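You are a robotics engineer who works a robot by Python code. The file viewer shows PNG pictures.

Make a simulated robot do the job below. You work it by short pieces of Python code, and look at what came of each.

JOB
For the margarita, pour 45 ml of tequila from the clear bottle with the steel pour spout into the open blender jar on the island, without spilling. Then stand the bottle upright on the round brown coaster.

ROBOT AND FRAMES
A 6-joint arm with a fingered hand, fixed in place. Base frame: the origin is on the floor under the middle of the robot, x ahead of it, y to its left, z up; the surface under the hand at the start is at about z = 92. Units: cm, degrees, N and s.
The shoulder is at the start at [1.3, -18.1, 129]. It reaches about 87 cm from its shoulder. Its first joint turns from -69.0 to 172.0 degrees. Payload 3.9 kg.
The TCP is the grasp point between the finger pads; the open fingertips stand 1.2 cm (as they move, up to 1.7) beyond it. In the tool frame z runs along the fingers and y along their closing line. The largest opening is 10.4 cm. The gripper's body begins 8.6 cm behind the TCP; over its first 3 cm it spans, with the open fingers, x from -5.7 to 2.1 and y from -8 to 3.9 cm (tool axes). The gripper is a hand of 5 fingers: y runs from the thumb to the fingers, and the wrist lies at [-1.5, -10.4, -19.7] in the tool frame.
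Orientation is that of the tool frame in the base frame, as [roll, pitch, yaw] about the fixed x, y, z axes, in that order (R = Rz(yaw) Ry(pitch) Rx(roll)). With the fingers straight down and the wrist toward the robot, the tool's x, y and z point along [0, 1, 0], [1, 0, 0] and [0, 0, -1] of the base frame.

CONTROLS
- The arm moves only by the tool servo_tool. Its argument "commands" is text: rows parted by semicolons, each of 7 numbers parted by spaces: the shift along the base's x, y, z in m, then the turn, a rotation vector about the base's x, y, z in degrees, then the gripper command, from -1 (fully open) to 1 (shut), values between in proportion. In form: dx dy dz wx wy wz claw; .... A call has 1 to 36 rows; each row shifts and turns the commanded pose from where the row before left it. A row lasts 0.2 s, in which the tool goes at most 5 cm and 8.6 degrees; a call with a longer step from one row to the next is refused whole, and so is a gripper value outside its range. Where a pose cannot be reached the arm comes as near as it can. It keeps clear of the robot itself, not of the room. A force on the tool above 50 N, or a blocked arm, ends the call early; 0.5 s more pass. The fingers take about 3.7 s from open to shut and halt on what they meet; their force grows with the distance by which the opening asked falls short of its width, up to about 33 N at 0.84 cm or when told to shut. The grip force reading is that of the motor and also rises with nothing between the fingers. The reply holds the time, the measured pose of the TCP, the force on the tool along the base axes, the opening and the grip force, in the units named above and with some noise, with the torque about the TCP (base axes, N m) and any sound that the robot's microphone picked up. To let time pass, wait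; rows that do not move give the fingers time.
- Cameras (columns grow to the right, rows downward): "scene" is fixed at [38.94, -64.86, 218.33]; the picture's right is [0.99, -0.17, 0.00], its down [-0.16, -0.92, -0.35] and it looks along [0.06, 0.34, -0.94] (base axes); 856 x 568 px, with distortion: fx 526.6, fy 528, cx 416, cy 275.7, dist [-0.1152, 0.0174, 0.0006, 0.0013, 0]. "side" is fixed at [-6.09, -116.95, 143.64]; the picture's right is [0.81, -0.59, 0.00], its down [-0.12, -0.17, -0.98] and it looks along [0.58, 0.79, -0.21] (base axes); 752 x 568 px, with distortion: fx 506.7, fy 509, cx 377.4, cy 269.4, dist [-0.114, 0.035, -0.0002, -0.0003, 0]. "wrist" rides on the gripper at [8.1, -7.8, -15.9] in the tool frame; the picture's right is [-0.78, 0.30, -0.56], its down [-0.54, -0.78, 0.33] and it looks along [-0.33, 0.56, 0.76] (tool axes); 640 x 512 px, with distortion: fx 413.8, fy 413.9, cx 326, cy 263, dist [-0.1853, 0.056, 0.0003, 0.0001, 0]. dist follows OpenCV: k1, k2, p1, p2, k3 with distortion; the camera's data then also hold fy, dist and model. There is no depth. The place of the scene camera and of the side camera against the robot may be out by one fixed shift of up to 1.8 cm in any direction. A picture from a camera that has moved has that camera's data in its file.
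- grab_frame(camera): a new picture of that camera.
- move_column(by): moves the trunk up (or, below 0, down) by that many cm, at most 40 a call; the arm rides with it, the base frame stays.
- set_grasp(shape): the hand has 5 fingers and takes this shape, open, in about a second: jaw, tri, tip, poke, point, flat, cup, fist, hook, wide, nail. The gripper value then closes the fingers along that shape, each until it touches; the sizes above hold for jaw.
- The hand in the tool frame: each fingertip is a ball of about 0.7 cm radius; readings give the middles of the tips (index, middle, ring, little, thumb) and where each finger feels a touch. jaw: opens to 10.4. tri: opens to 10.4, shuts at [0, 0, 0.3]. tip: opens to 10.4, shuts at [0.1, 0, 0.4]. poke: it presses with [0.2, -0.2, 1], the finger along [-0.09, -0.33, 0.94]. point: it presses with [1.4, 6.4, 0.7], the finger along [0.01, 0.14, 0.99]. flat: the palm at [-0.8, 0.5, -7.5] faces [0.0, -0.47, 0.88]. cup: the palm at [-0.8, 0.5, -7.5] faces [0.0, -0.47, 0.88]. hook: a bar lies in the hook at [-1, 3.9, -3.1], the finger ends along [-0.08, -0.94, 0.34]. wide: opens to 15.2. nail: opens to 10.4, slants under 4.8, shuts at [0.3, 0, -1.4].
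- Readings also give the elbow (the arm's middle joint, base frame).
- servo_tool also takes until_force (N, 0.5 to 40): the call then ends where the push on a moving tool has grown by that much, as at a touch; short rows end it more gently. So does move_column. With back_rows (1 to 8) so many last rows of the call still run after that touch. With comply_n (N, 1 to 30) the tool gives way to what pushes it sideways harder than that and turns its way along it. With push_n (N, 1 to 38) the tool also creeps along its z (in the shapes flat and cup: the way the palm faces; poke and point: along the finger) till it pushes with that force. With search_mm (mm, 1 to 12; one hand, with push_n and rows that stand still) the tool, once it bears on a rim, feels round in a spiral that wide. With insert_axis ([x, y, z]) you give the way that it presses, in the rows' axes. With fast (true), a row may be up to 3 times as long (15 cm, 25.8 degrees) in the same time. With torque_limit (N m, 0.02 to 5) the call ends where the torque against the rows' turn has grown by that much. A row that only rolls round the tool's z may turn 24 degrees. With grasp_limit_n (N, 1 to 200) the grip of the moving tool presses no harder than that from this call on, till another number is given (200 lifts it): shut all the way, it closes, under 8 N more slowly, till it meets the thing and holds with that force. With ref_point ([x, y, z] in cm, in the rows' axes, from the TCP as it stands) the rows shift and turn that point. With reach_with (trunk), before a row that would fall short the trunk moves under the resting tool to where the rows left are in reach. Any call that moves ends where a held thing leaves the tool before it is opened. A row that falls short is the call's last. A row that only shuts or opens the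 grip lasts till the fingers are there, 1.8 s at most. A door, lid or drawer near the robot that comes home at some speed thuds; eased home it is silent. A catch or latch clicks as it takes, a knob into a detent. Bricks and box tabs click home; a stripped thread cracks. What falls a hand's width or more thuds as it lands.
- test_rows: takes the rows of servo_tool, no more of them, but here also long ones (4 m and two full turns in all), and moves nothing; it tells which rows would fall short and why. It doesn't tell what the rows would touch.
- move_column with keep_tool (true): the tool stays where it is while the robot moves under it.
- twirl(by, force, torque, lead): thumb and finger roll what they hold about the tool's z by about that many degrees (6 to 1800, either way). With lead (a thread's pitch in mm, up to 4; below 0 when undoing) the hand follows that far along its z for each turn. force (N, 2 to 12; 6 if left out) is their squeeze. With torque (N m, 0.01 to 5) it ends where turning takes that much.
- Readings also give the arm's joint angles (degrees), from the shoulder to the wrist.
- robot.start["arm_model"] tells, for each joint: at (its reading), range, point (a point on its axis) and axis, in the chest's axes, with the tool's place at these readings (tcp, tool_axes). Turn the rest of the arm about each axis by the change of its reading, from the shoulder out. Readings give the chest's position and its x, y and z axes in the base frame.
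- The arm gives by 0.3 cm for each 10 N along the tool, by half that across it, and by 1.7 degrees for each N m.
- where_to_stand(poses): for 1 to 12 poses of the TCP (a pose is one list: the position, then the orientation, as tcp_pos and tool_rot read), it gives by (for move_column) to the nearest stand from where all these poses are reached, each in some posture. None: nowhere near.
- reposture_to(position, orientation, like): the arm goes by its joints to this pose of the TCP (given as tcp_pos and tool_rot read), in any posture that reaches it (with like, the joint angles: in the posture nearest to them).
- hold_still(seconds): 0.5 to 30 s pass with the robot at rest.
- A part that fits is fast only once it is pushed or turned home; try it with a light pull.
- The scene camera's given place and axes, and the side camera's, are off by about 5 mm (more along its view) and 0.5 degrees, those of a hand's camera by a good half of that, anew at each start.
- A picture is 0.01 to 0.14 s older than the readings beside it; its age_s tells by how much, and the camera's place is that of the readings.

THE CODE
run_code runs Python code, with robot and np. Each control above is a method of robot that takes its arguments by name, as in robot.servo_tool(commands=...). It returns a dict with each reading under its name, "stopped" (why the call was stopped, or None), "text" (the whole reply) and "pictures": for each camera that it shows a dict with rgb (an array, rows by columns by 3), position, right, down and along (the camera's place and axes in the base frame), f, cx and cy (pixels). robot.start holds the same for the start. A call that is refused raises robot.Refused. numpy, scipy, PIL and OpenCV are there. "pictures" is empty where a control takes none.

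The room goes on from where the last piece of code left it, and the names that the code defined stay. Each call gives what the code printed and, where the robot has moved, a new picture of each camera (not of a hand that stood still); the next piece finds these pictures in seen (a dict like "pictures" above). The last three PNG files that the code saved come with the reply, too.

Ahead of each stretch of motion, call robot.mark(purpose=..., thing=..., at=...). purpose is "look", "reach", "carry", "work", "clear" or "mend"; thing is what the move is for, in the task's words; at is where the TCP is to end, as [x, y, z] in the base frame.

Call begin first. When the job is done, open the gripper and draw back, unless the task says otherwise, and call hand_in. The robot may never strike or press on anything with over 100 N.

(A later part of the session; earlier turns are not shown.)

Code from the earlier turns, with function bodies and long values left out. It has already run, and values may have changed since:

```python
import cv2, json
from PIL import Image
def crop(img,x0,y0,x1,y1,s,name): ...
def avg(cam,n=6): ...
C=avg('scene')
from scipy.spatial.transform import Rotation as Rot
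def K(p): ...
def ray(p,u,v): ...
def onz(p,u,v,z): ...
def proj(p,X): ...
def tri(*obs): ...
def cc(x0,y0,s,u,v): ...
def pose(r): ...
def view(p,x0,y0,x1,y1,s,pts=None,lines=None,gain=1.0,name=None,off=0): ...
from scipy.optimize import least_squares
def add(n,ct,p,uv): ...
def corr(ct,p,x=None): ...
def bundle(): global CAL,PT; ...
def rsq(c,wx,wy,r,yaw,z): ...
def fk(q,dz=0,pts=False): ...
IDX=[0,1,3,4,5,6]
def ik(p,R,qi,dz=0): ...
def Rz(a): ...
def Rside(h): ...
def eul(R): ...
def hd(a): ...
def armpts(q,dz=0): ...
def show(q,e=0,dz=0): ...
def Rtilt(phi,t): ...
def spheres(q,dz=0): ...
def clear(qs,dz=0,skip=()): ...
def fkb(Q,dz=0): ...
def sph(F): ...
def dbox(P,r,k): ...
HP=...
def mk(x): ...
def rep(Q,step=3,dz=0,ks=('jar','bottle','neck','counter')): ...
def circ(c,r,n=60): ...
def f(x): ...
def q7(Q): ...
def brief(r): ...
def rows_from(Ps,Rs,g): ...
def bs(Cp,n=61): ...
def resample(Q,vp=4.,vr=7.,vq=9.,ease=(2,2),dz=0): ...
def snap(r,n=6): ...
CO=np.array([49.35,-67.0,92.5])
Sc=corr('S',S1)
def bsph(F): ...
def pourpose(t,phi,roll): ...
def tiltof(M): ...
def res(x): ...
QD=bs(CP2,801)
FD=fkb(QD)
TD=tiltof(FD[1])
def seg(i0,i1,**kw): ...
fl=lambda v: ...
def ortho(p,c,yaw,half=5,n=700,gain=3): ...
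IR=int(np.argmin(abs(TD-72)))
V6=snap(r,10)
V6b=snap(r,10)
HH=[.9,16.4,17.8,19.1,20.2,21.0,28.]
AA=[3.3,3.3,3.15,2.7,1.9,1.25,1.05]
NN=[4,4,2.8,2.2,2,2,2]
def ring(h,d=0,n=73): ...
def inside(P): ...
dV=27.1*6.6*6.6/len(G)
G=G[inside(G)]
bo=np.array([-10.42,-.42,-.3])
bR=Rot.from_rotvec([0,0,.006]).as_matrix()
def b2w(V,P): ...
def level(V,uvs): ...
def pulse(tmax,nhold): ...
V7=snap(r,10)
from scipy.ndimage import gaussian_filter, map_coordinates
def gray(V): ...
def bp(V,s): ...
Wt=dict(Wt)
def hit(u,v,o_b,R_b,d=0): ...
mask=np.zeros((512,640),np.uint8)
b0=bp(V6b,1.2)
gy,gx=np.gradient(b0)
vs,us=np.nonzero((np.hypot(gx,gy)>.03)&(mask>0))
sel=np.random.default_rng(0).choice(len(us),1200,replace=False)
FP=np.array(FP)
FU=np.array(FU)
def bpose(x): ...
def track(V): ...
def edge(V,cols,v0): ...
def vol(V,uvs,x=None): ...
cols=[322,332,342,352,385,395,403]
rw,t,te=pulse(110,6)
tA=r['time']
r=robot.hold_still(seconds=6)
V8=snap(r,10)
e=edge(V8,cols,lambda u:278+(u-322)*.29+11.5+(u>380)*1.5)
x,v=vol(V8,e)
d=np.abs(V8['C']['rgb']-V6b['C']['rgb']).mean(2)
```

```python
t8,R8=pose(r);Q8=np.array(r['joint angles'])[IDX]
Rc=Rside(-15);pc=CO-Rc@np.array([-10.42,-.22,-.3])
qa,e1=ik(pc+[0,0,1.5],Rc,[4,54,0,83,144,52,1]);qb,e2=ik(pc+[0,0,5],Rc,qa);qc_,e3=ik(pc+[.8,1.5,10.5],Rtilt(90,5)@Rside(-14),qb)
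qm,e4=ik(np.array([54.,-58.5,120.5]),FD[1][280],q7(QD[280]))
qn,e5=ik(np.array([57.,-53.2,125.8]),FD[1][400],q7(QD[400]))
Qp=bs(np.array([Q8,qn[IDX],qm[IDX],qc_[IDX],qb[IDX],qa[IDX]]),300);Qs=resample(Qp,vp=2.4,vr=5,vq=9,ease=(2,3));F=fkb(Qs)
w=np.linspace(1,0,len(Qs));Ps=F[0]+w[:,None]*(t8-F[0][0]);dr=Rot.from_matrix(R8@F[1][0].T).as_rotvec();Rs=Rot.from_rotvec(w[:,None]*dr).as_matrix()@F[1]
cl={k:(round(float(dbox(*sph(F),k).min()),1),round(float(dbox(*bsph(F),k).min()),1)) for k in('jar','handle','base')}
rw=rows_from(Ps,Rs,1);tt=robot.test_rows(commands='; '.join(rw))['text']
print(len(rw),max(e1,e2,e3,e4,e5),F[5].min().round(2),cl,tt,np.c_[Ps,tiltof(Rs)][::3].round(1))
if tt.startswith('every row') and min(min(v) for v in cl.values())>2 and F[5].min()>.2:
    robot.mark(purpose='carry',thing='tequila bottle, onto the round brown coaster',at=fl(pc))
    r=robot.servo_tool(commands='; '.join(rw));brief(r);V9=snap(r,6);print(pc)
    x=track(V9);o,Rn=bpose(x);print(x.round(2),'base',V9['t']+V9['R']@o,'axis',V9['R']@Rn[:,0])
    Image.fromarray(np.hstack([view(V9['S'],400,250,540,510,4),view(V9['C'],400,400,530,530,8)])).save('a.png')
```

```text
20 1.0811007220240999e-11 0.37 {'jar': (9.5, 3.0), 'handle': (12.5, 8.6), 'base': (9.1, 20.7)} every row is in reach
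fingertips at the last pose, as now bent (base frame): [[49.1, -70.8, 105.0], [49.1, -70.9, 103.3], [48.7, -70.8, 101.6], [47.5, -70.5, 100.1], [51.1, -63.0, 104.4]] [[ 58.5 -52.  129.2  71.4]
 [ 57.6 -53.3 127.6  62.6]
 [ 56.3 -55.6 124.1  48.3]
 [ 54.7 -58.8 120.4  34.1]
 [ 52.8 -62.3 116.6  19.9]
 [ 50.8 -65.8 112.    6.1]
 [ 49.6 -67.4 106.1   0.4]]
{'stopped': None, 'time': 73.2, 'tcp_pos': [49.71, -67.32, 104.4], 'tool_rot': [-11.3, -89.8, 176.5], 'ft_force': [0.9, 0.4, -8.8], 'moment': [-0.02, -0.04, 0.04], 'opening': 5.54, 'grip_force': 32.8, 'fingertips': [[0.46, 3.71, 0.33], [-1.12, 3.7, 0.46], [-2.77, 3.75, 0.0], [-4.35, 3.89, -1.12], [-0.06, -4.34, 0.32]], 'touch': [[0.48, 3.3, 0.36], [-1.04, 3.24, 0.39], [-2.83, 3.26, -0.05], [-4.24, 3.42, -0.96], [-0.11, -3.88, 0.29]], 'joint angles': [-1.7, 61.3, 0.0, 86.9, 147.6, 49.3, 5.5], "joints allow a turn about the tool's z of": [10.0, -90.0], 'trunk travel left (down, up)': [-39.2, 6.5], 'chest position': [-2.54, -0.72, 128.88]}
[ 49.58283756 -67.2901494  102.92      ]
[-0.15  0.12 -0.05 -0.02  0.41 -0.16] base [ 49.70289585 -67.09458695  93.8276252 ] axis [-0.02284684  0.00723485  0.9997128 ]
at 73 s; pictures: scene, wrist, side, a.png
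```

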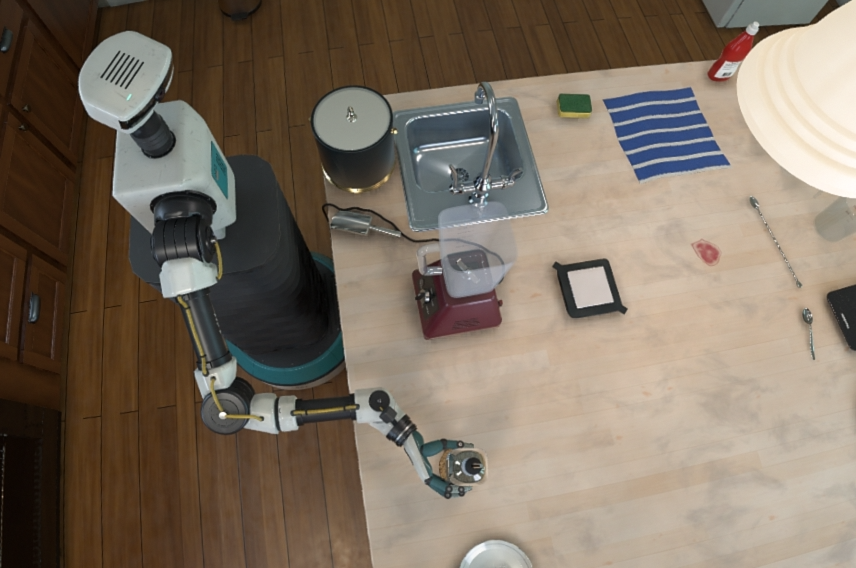

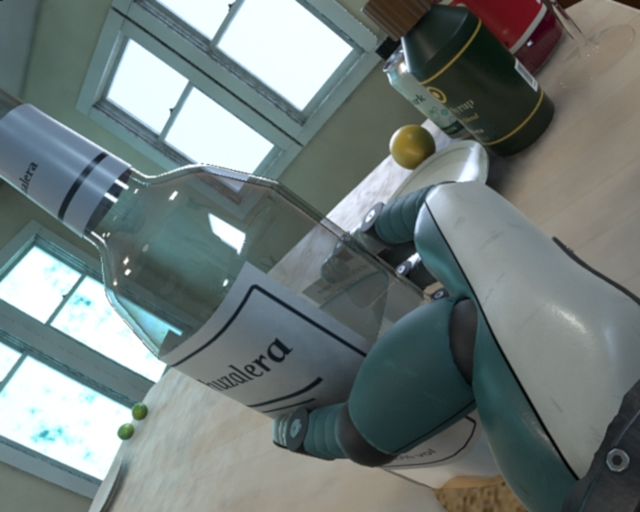

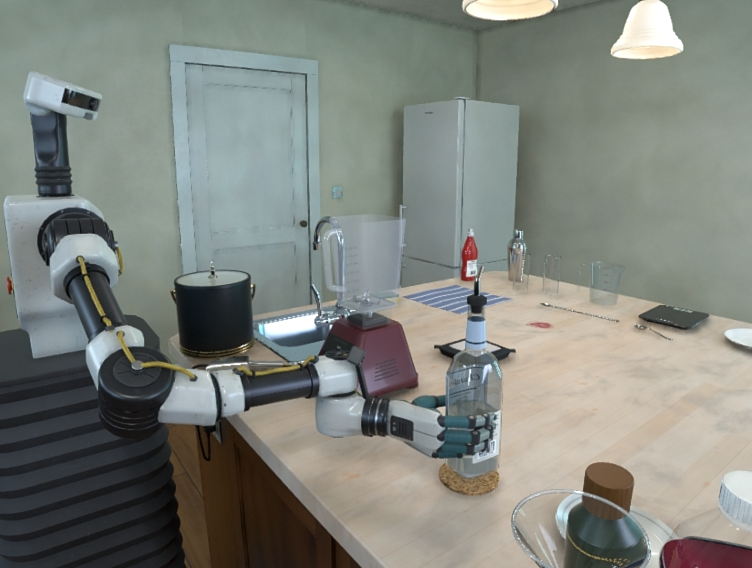

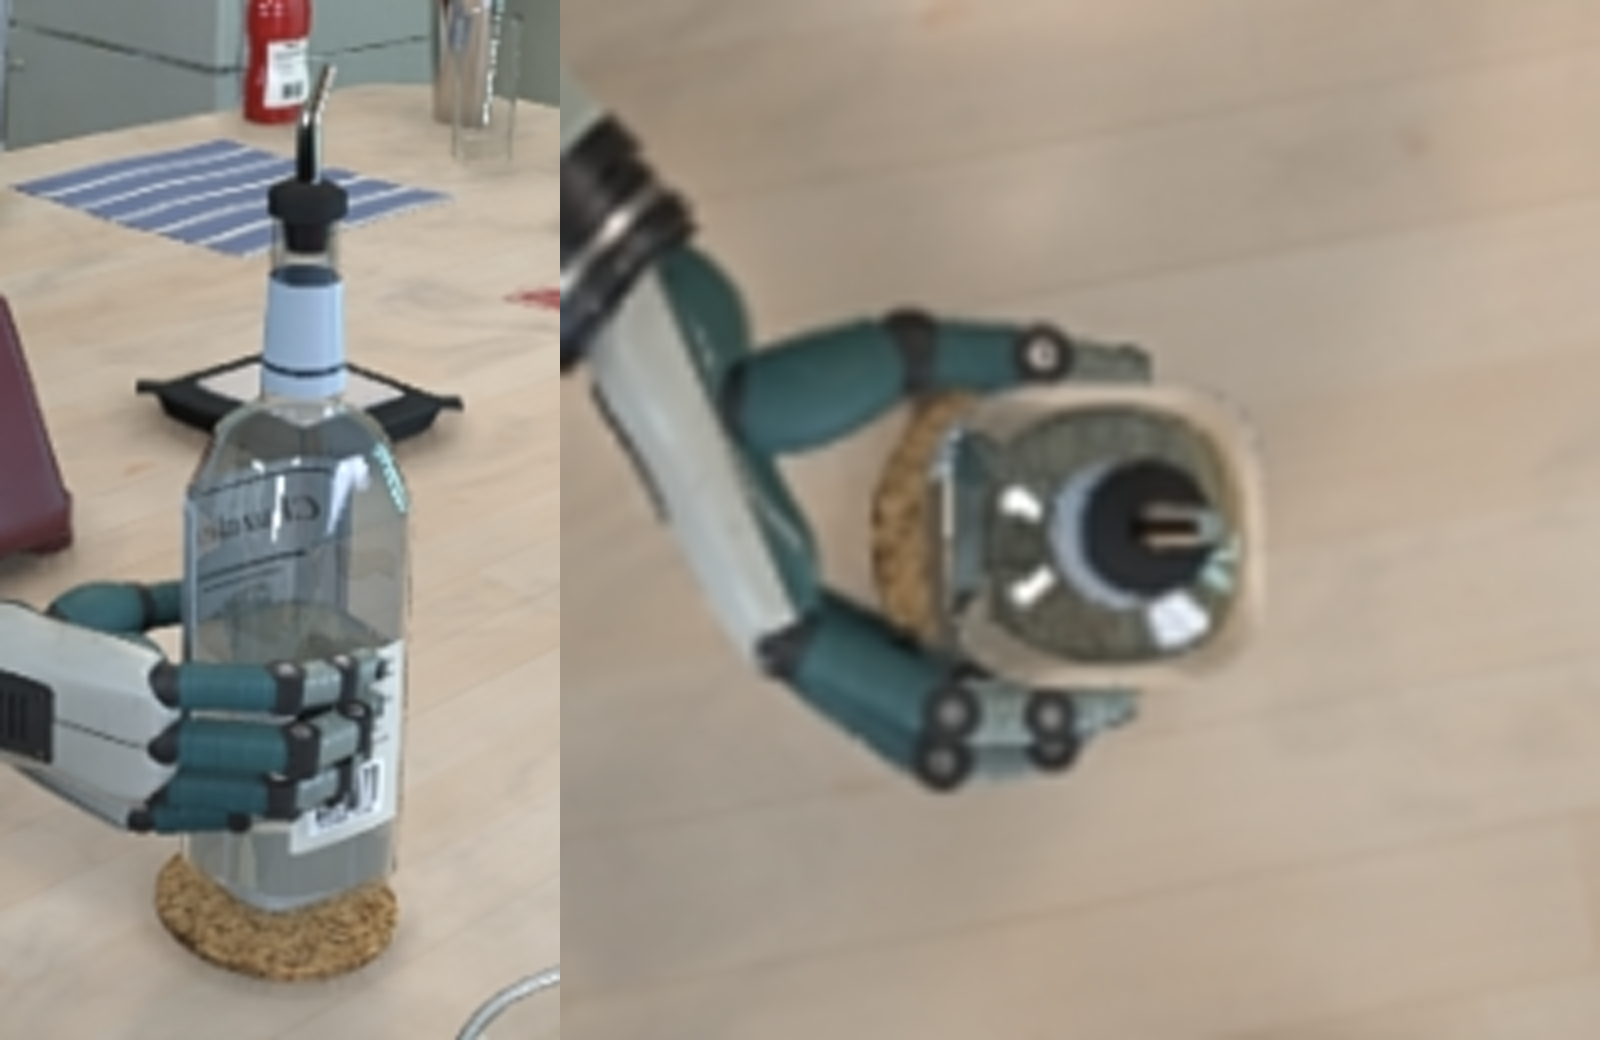

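```python
print('cap',tri((corr('S',V9['S']),*cc(400,250,4,308,201)),(corr('C',V9['C']),*cc(400,400,8,1150-560,527))))
r=robot.servo_tool(commands='; '.join(['-0.001 0.0003 -0.004 0 0 0 1']*2+['0 0 -0.002 0 0 0 1']*8),until_force=6)
brief(r);r=robot.hold_still(seconds=.5);print(r['mean force'],r['tcp_pos'],r['moment'])
```

```text
cap (array([ 49.11, -66.79, 122.57]), [0.09, 0.09])
{'stopped': "stopped in row 8: the force on the tool changed by as much as was asked; the commanded pose now lies on the row's line, as far along as the tool got", 'time': 75.3, 'tcp_pos': [49.52, -67.15, 102.93], 'tool_rot': [79.0, -89.7, 86.3], 'ft_force': [1.6, 0.5, -4.6], 'moment': [-0.13, 0.06, 0.01], 'opening': 5.55, 'grip_force': 33.2, 'fingertips': [[0.56, 3.71, 0.41], [-1.2, 3.76, 0.42], [-2.82, 3.75, -0.04], [-4.38, 3.76, -1.21], [0.09, -4.3, 0.23]], 'touch': [[0.57, 3.26, 0.43], [-1.22, 3.32, 0.41], [-2.74, 3.31, -0.03], [-4.3, 3.32, -1.02], [0.1, -3.92, 0.34]], 'joint angles': [-1.5, 59.1, 0.0, 85.5, 144.5, 48.0, 6.2], "joints allow a turn about the tool's z of": [10.0, -80.0], 'trunk travel left (down, up)': [-39.2, 6.5], 'chest position': [-2.63, -0.6, 128.79], 'stopped in row 8': "the force on the tool changed by as much as was asked; the commanded pose now lies on the row's line, as far along as the tool got"}
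[0.3, 0.47, -3.93] [49.5, -67.15, 102.93] [-0.06, 0.02, 0.04]
at 76 s; pictures: scene, wrist, side
```

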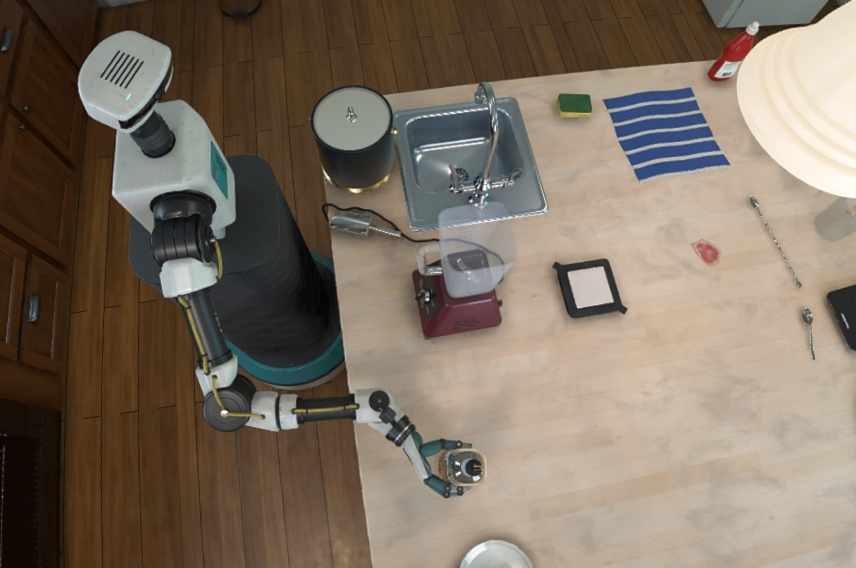

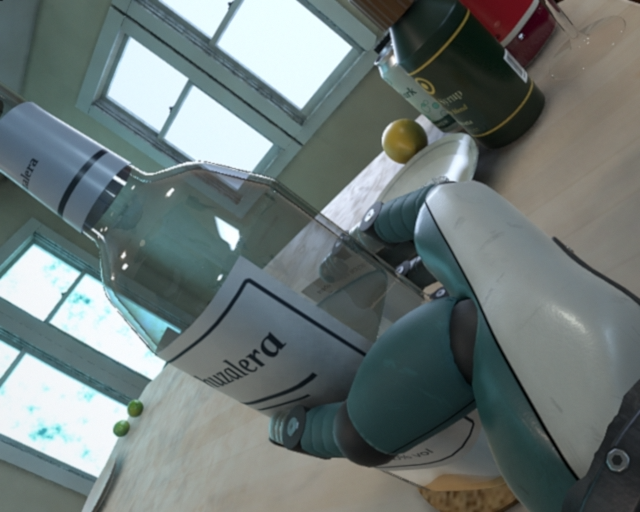

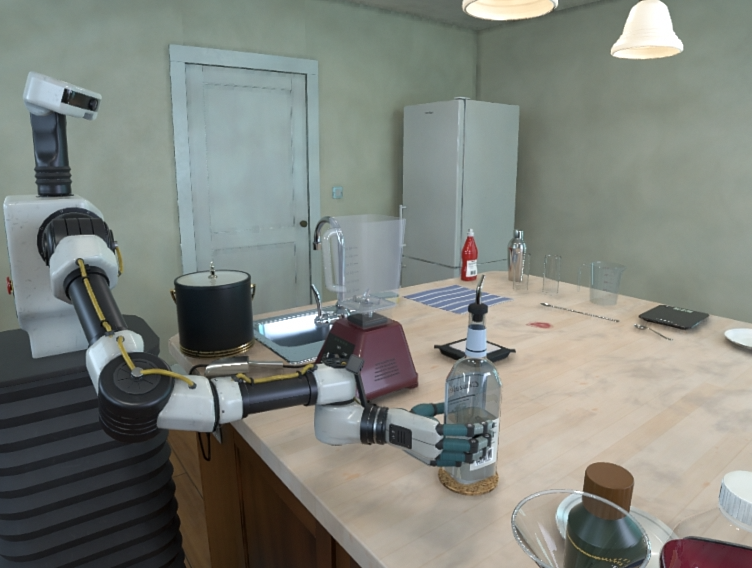

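```python
t9,R9=pose(r);pe=t9-hd(-14)*15+[0,0,1.5]
u=np.array([0,.04,.12,.24,.4,.58,.75,.88,.96,1]);rw=rows_from(t9+u[:,None]*(pe-t9),[R9]*len(u),-1)
q,e=ik(pe,R9,r['joint angles']);show(q,e);tt=robot.test_rows(commands='; '.join(rw))['text'];print(tt)
if tt.startswith('every row'):
    robot.mark(purpose='clear',thing='tequila bottle on the round brown coaster',at=fl(pe))
    r=robot.servo_tool(commands='0 0 0 0 0 0 -1');print(r['opening'],r.get('touch'),r['ft_force'])
    if r['opening']>9.5:
        r=robot.servo_tool(commands='; '.join(rw));brief(r)
VA=snap(r,8)
view(VA['S'],300,200,540,510,4,name='a.png')
d=np.abs(VA['C']['rgb']-C['rgb']).mean(2);Image.fromarray(np.clip(cv2.resize(d,None,fx=1.5,fy=1.5)*8,0,255).astype(np.uint8)).save('b.png')
```

```text
[-57. 103. 107. 160.  89.  57.] 1.83 {'el': [9, -51, 130], 'f': [14, -51, 122], 'w1': [24, -45, 104], 'w2': [20, -48, 101], 'h': [23, -52, 101], 'tcp': [36, -63, 103]}
would fall short: row 7, 8, 9 (row 7: the arm can't take that pose from this posture; short by 2.0 cm and 0.0 degrees; the last pose is in reach with the trunk moved by 5.0 cm; with reach_with the robot looks for a place from which the rows are in reach)
fingertips at the last pose, as now bent (base frame): [[34.3, -67.3, 105.1], [34.3, -67.3, 103.4], [33.9, -67.2, 101.7], [32.8, -67.0, 100.2], [36.3, -59.5, 104.6]]
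at 76 s; pictures: scene, wrist, side, a.png, b.png
```

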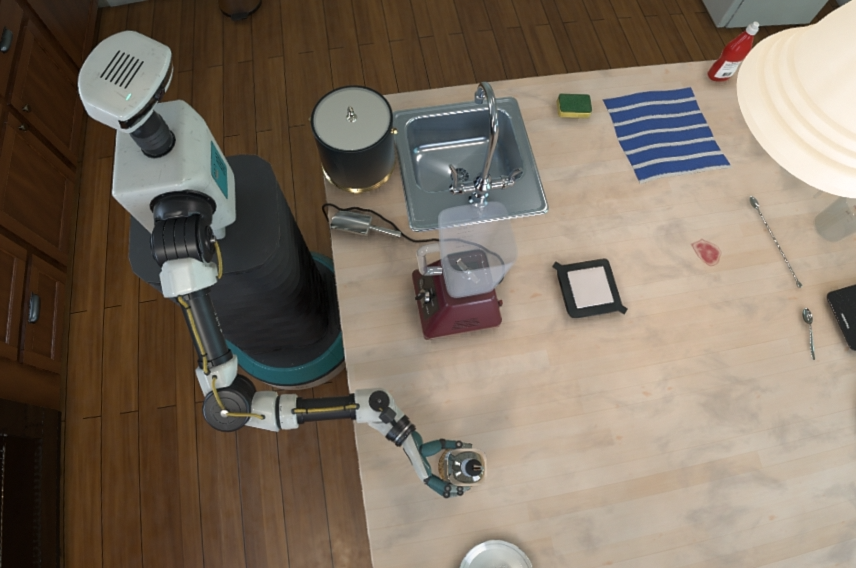

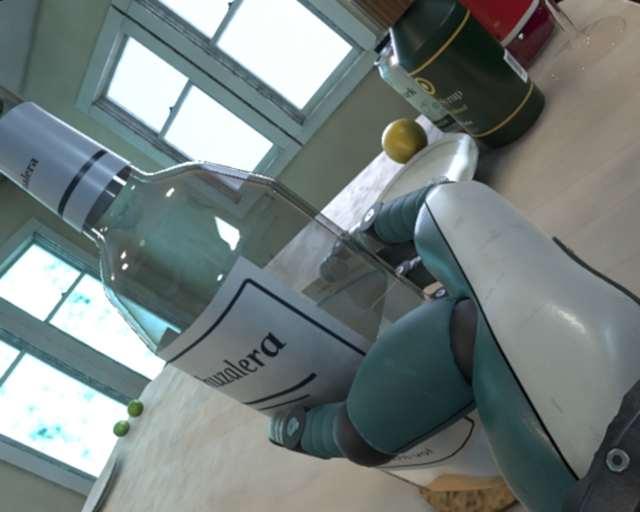

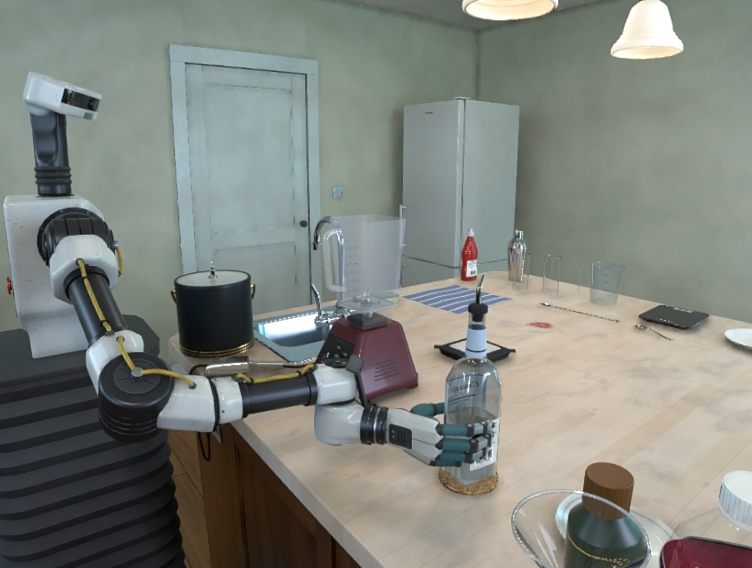

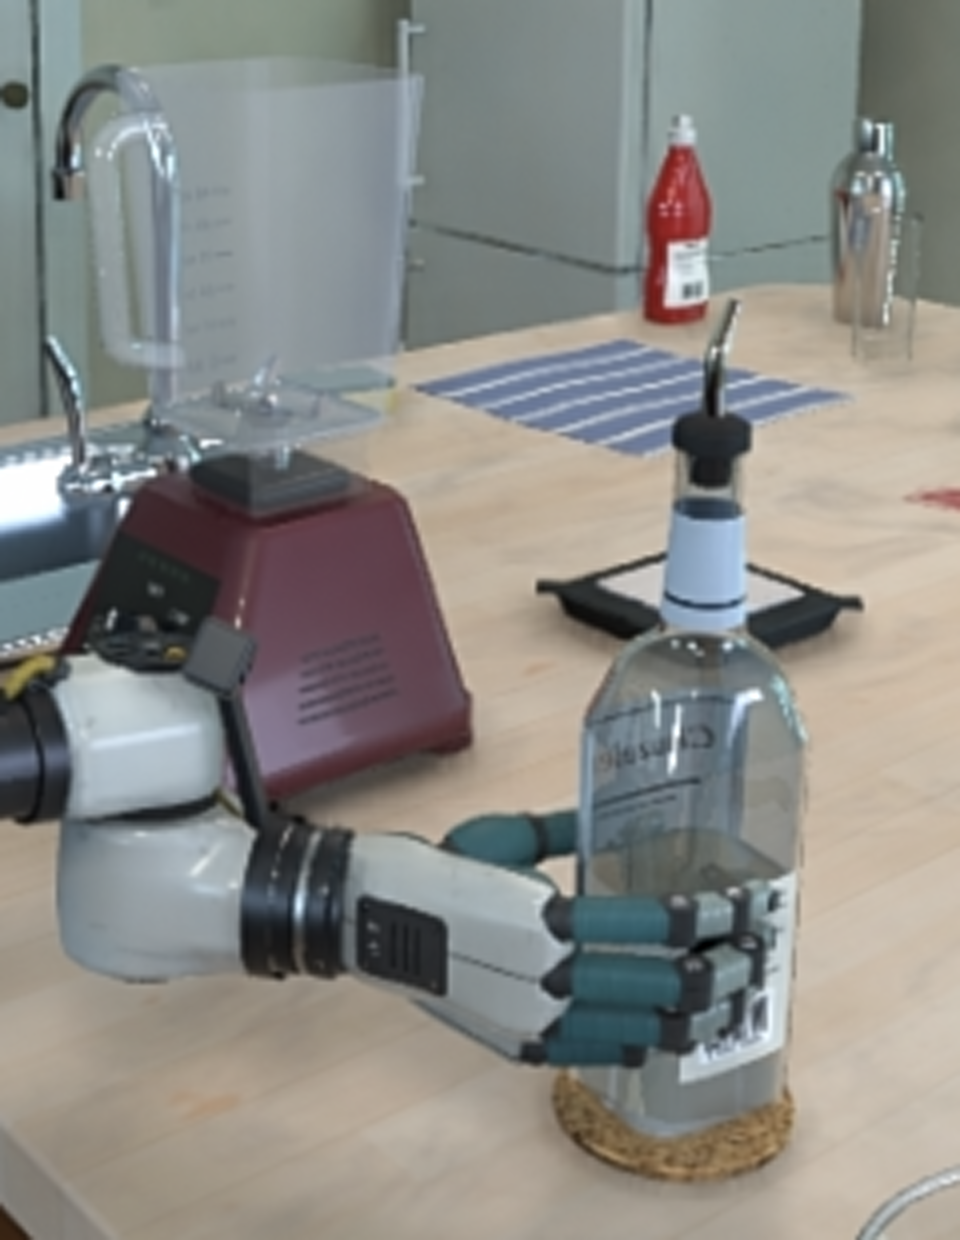

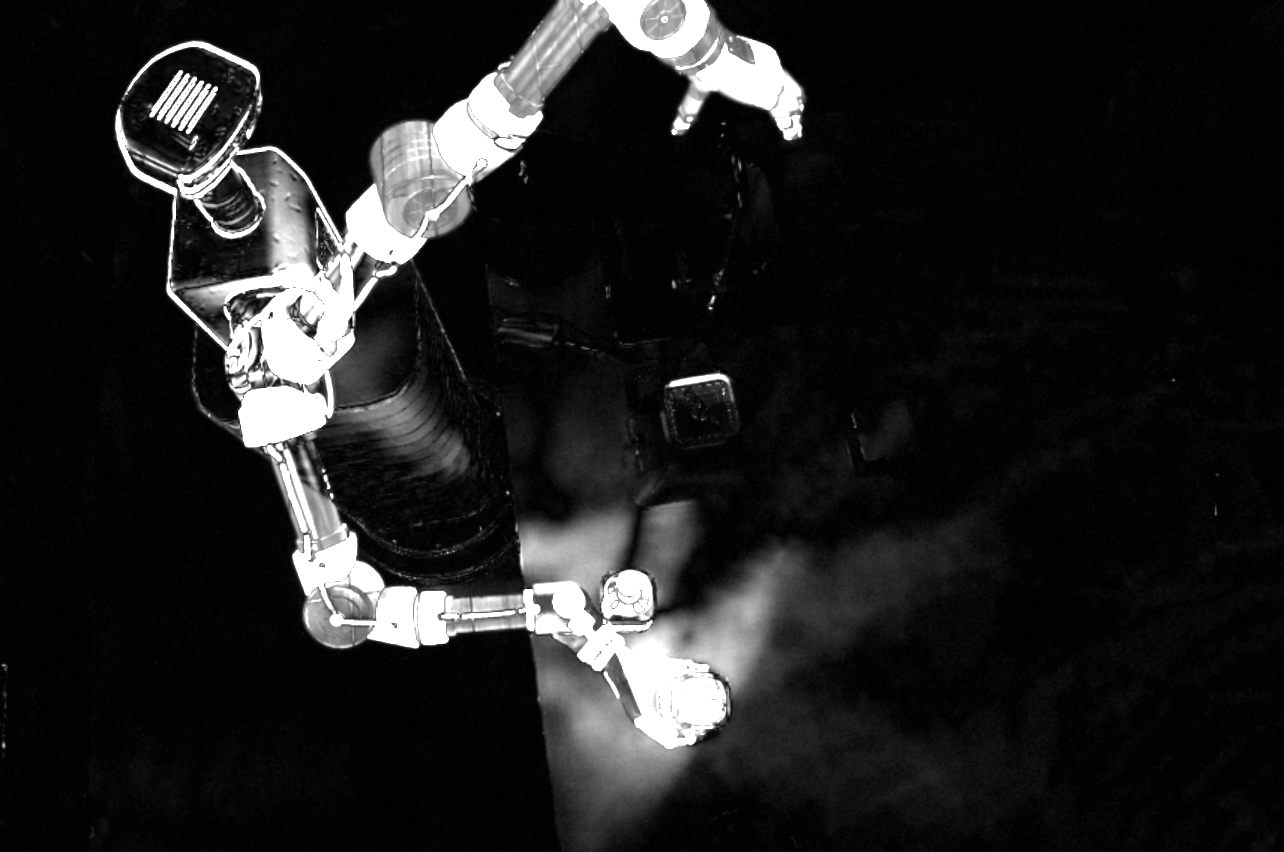

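```python
pe=np.array([35.,-57.5,104.]);Cp=np.array([np.r_[t9,0],np.r_[t9-hd(-14)*3,0],np.r_[t9-hd(-14)*6.5,-3],[39.5,-63,103.4,-10],np.r_[pe,-15]])
X=bs(Cp,200);c=np.r_[0,np.cumsum(np.linalg.norm(np.diff(X[:,:3],axis=0),axis=1))]
u=np.array([0,.03,.09,.18,.29,.42,.56,.7,.83,.92,.975,1])*c[-1];X=np.array([np.interp(u,c,X[:,j]) for j in range(4)]).T
Rs=[Rz(a)@R9 for a in X[:,3]];rw=rows_from(X[:,:3],Rs,-1)
gap=[]
for p,R in zip(X[:,:3],Rs):
    Pq=(p+HP[:6]@R.T-CO)@Rz(-12);gap.append((np.linalg.norm(np.maximum(abs(Pq[:,:2])-2.1,0),axis=1)-1.5-.8).min())
print(np.round(gap,1));q,e=ik(pe,Rs[-1],r['joint angles']);show(q,e);tt=robot.test_rows(commands='; '.join(rw))['text'];print(tt)
if tt.startswith('every row') and min(gap)>.4:
    robot.mark(purpose='clear',thing='tequila bottle on the round brown coaster',at=fl(pe))
    r=robot.servo_tool(commands='0 0 0 0 0 0 -1');print(r['opening'],r.get('touch'),r['ft_force'])
    if r['opening']>9.5:
        r=robot.servo_tool(commands='; '.join(rw));brief(r)
VA=snap(r,8);SA=corr('S',VA['S'])
view(VA['S'],300,200,540,510,4,name='a.png')
Image.fromarray(np.hstack([ortho(Sc,np.array([42.02,-51.6,103.15]),-9),ortho(SA,np.array([49.35,-66.95,103.15+.5-1.12]),-12)])).save('b.png')
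```

```text
[ 0.7  0.7  1.1  1.5  2.3  3.8  5.9  8.2 10.3 11.8 12.7 13.1]
[-29.  73. 120. 152.  97.  17.] 0.0 {'el': [-1, -50, 119], 'f': [8, -48, 114], 'w1': [25, -38, 108], 'w2': [23, -39, 102], 'h': [25, -44, 102], 'tcp': [35, -58, 104]}
every row is in reach
fingertips at the last pose, as now bent (base frame): [[33.4, -61.0, 104.7], [33.4, -61.0, 103.0], [33.1, -60.8, 101.3], [32.0, -60.3, 99.8], [37.3, -54.0, 104.1]]
9.94 None [-0.2, -0.8, 0.4]
{'stopped': None, 'time': 81.0, 'tcp_pos': [34.89, -57.66, 104.08], 'tool_rot': [-121.1, -89.9, -88.9], 'ft_force': [-0.5, -0.4, 0.2], 'moment': [-0.02, 0.01, -0.01], 'opening': 9.94, 'grip_force': 0.2, 'fingertips': [[0.61, 5.91, 0.18], [-1.1, 5.91, 0.39], [-2.75, 5.98, 0.05], [-4.19, 5.59, -1.95], [0.09, -6.04, 0.08]], 'joint angles': [-29.7, 74.2, 0.0, 120.7, 153.3, 97.8, 18.4], "joints allow a turn about the tool's z of": [10.0, -120.0], 'trunk travel left (down, up)': [-39.2, 6.5], 'chest position': [-2.73, -0.45, 128.92]}
at 81 s; pictures: scene, wrist, side, a.png, b.png
```

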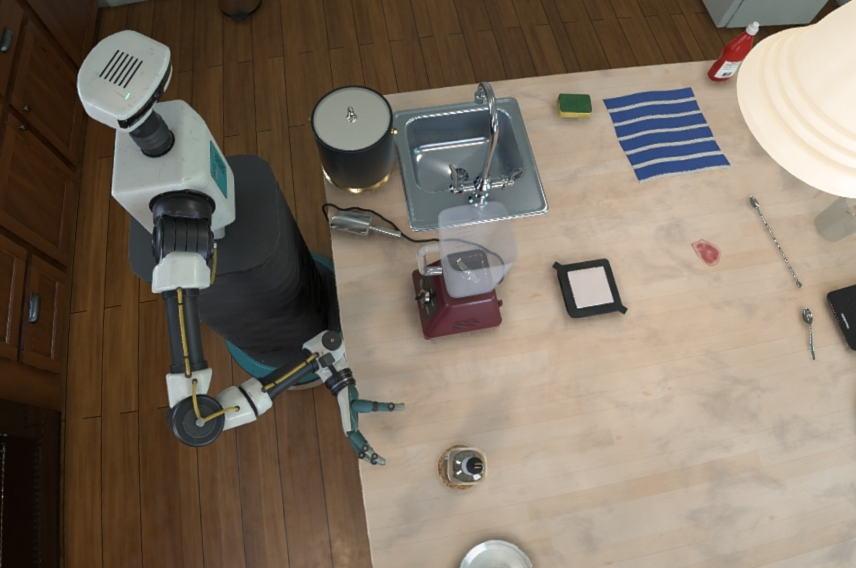

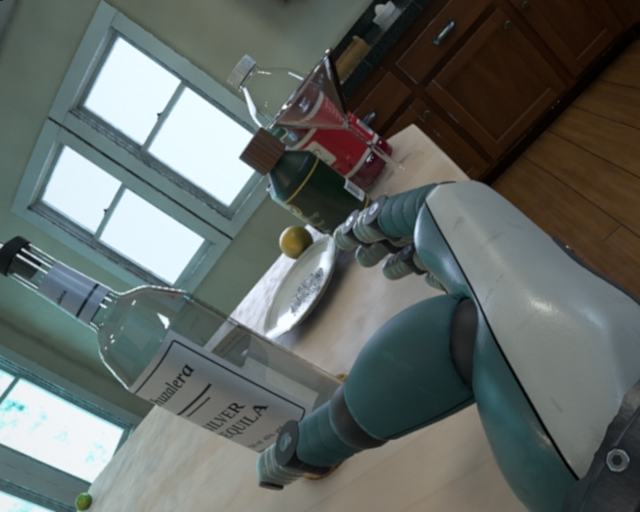

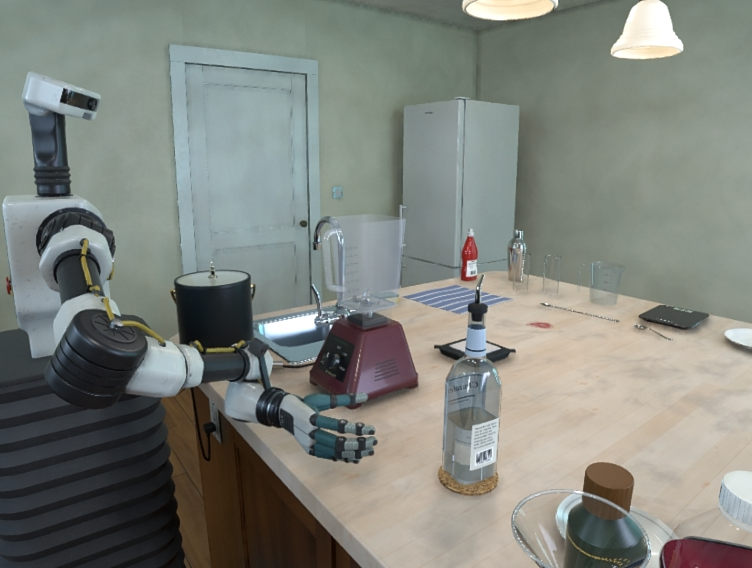

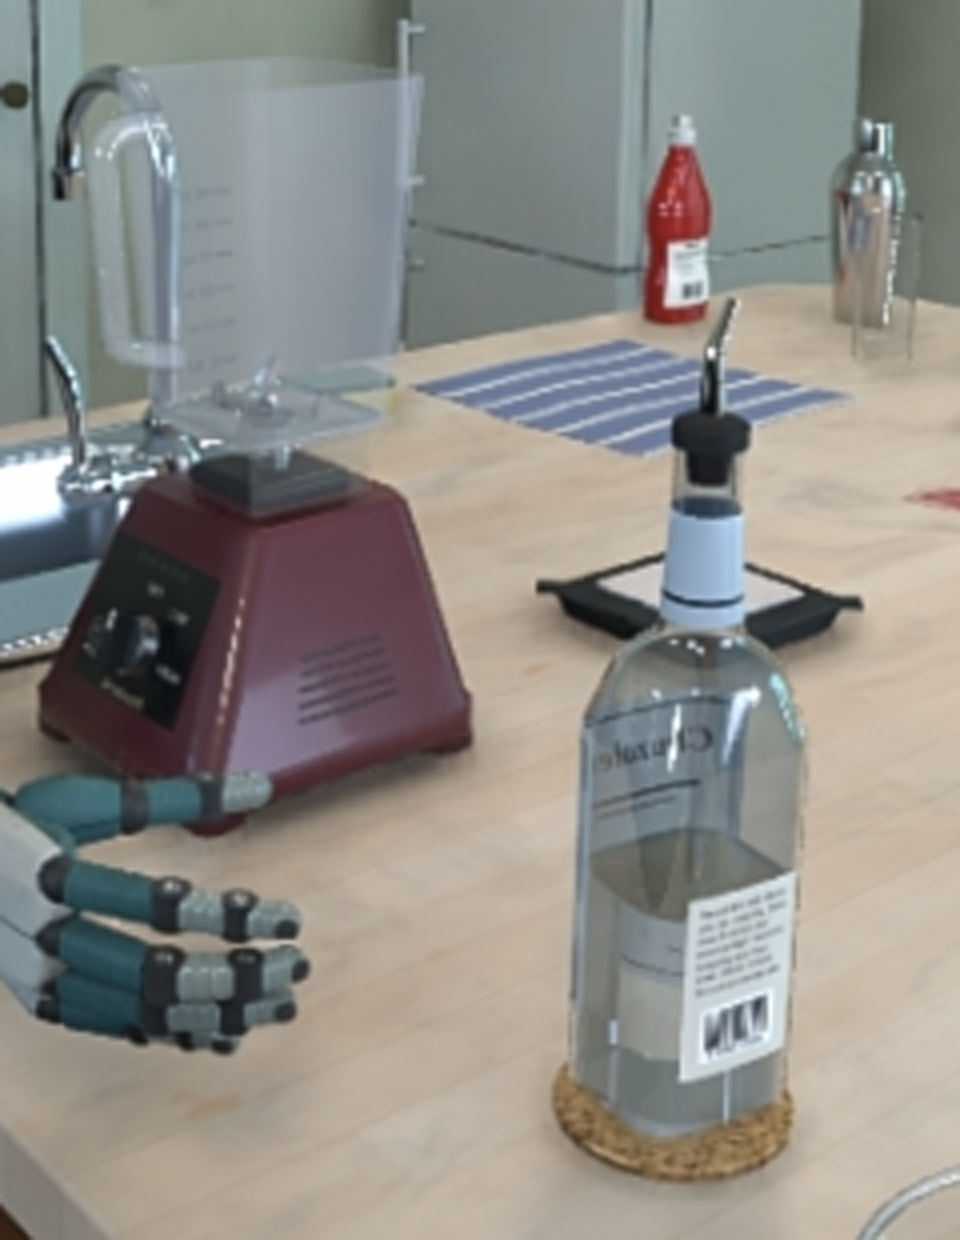

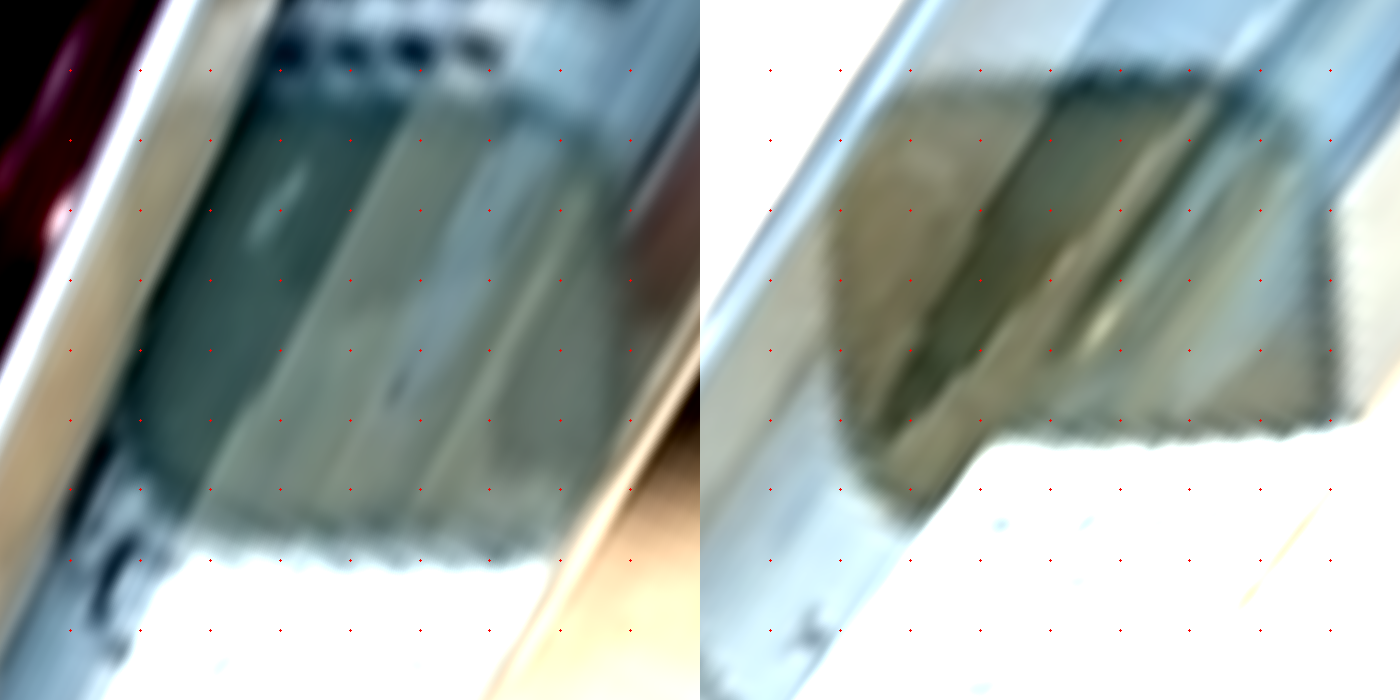

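Request:
hand_in()

```text
Handed in.
```

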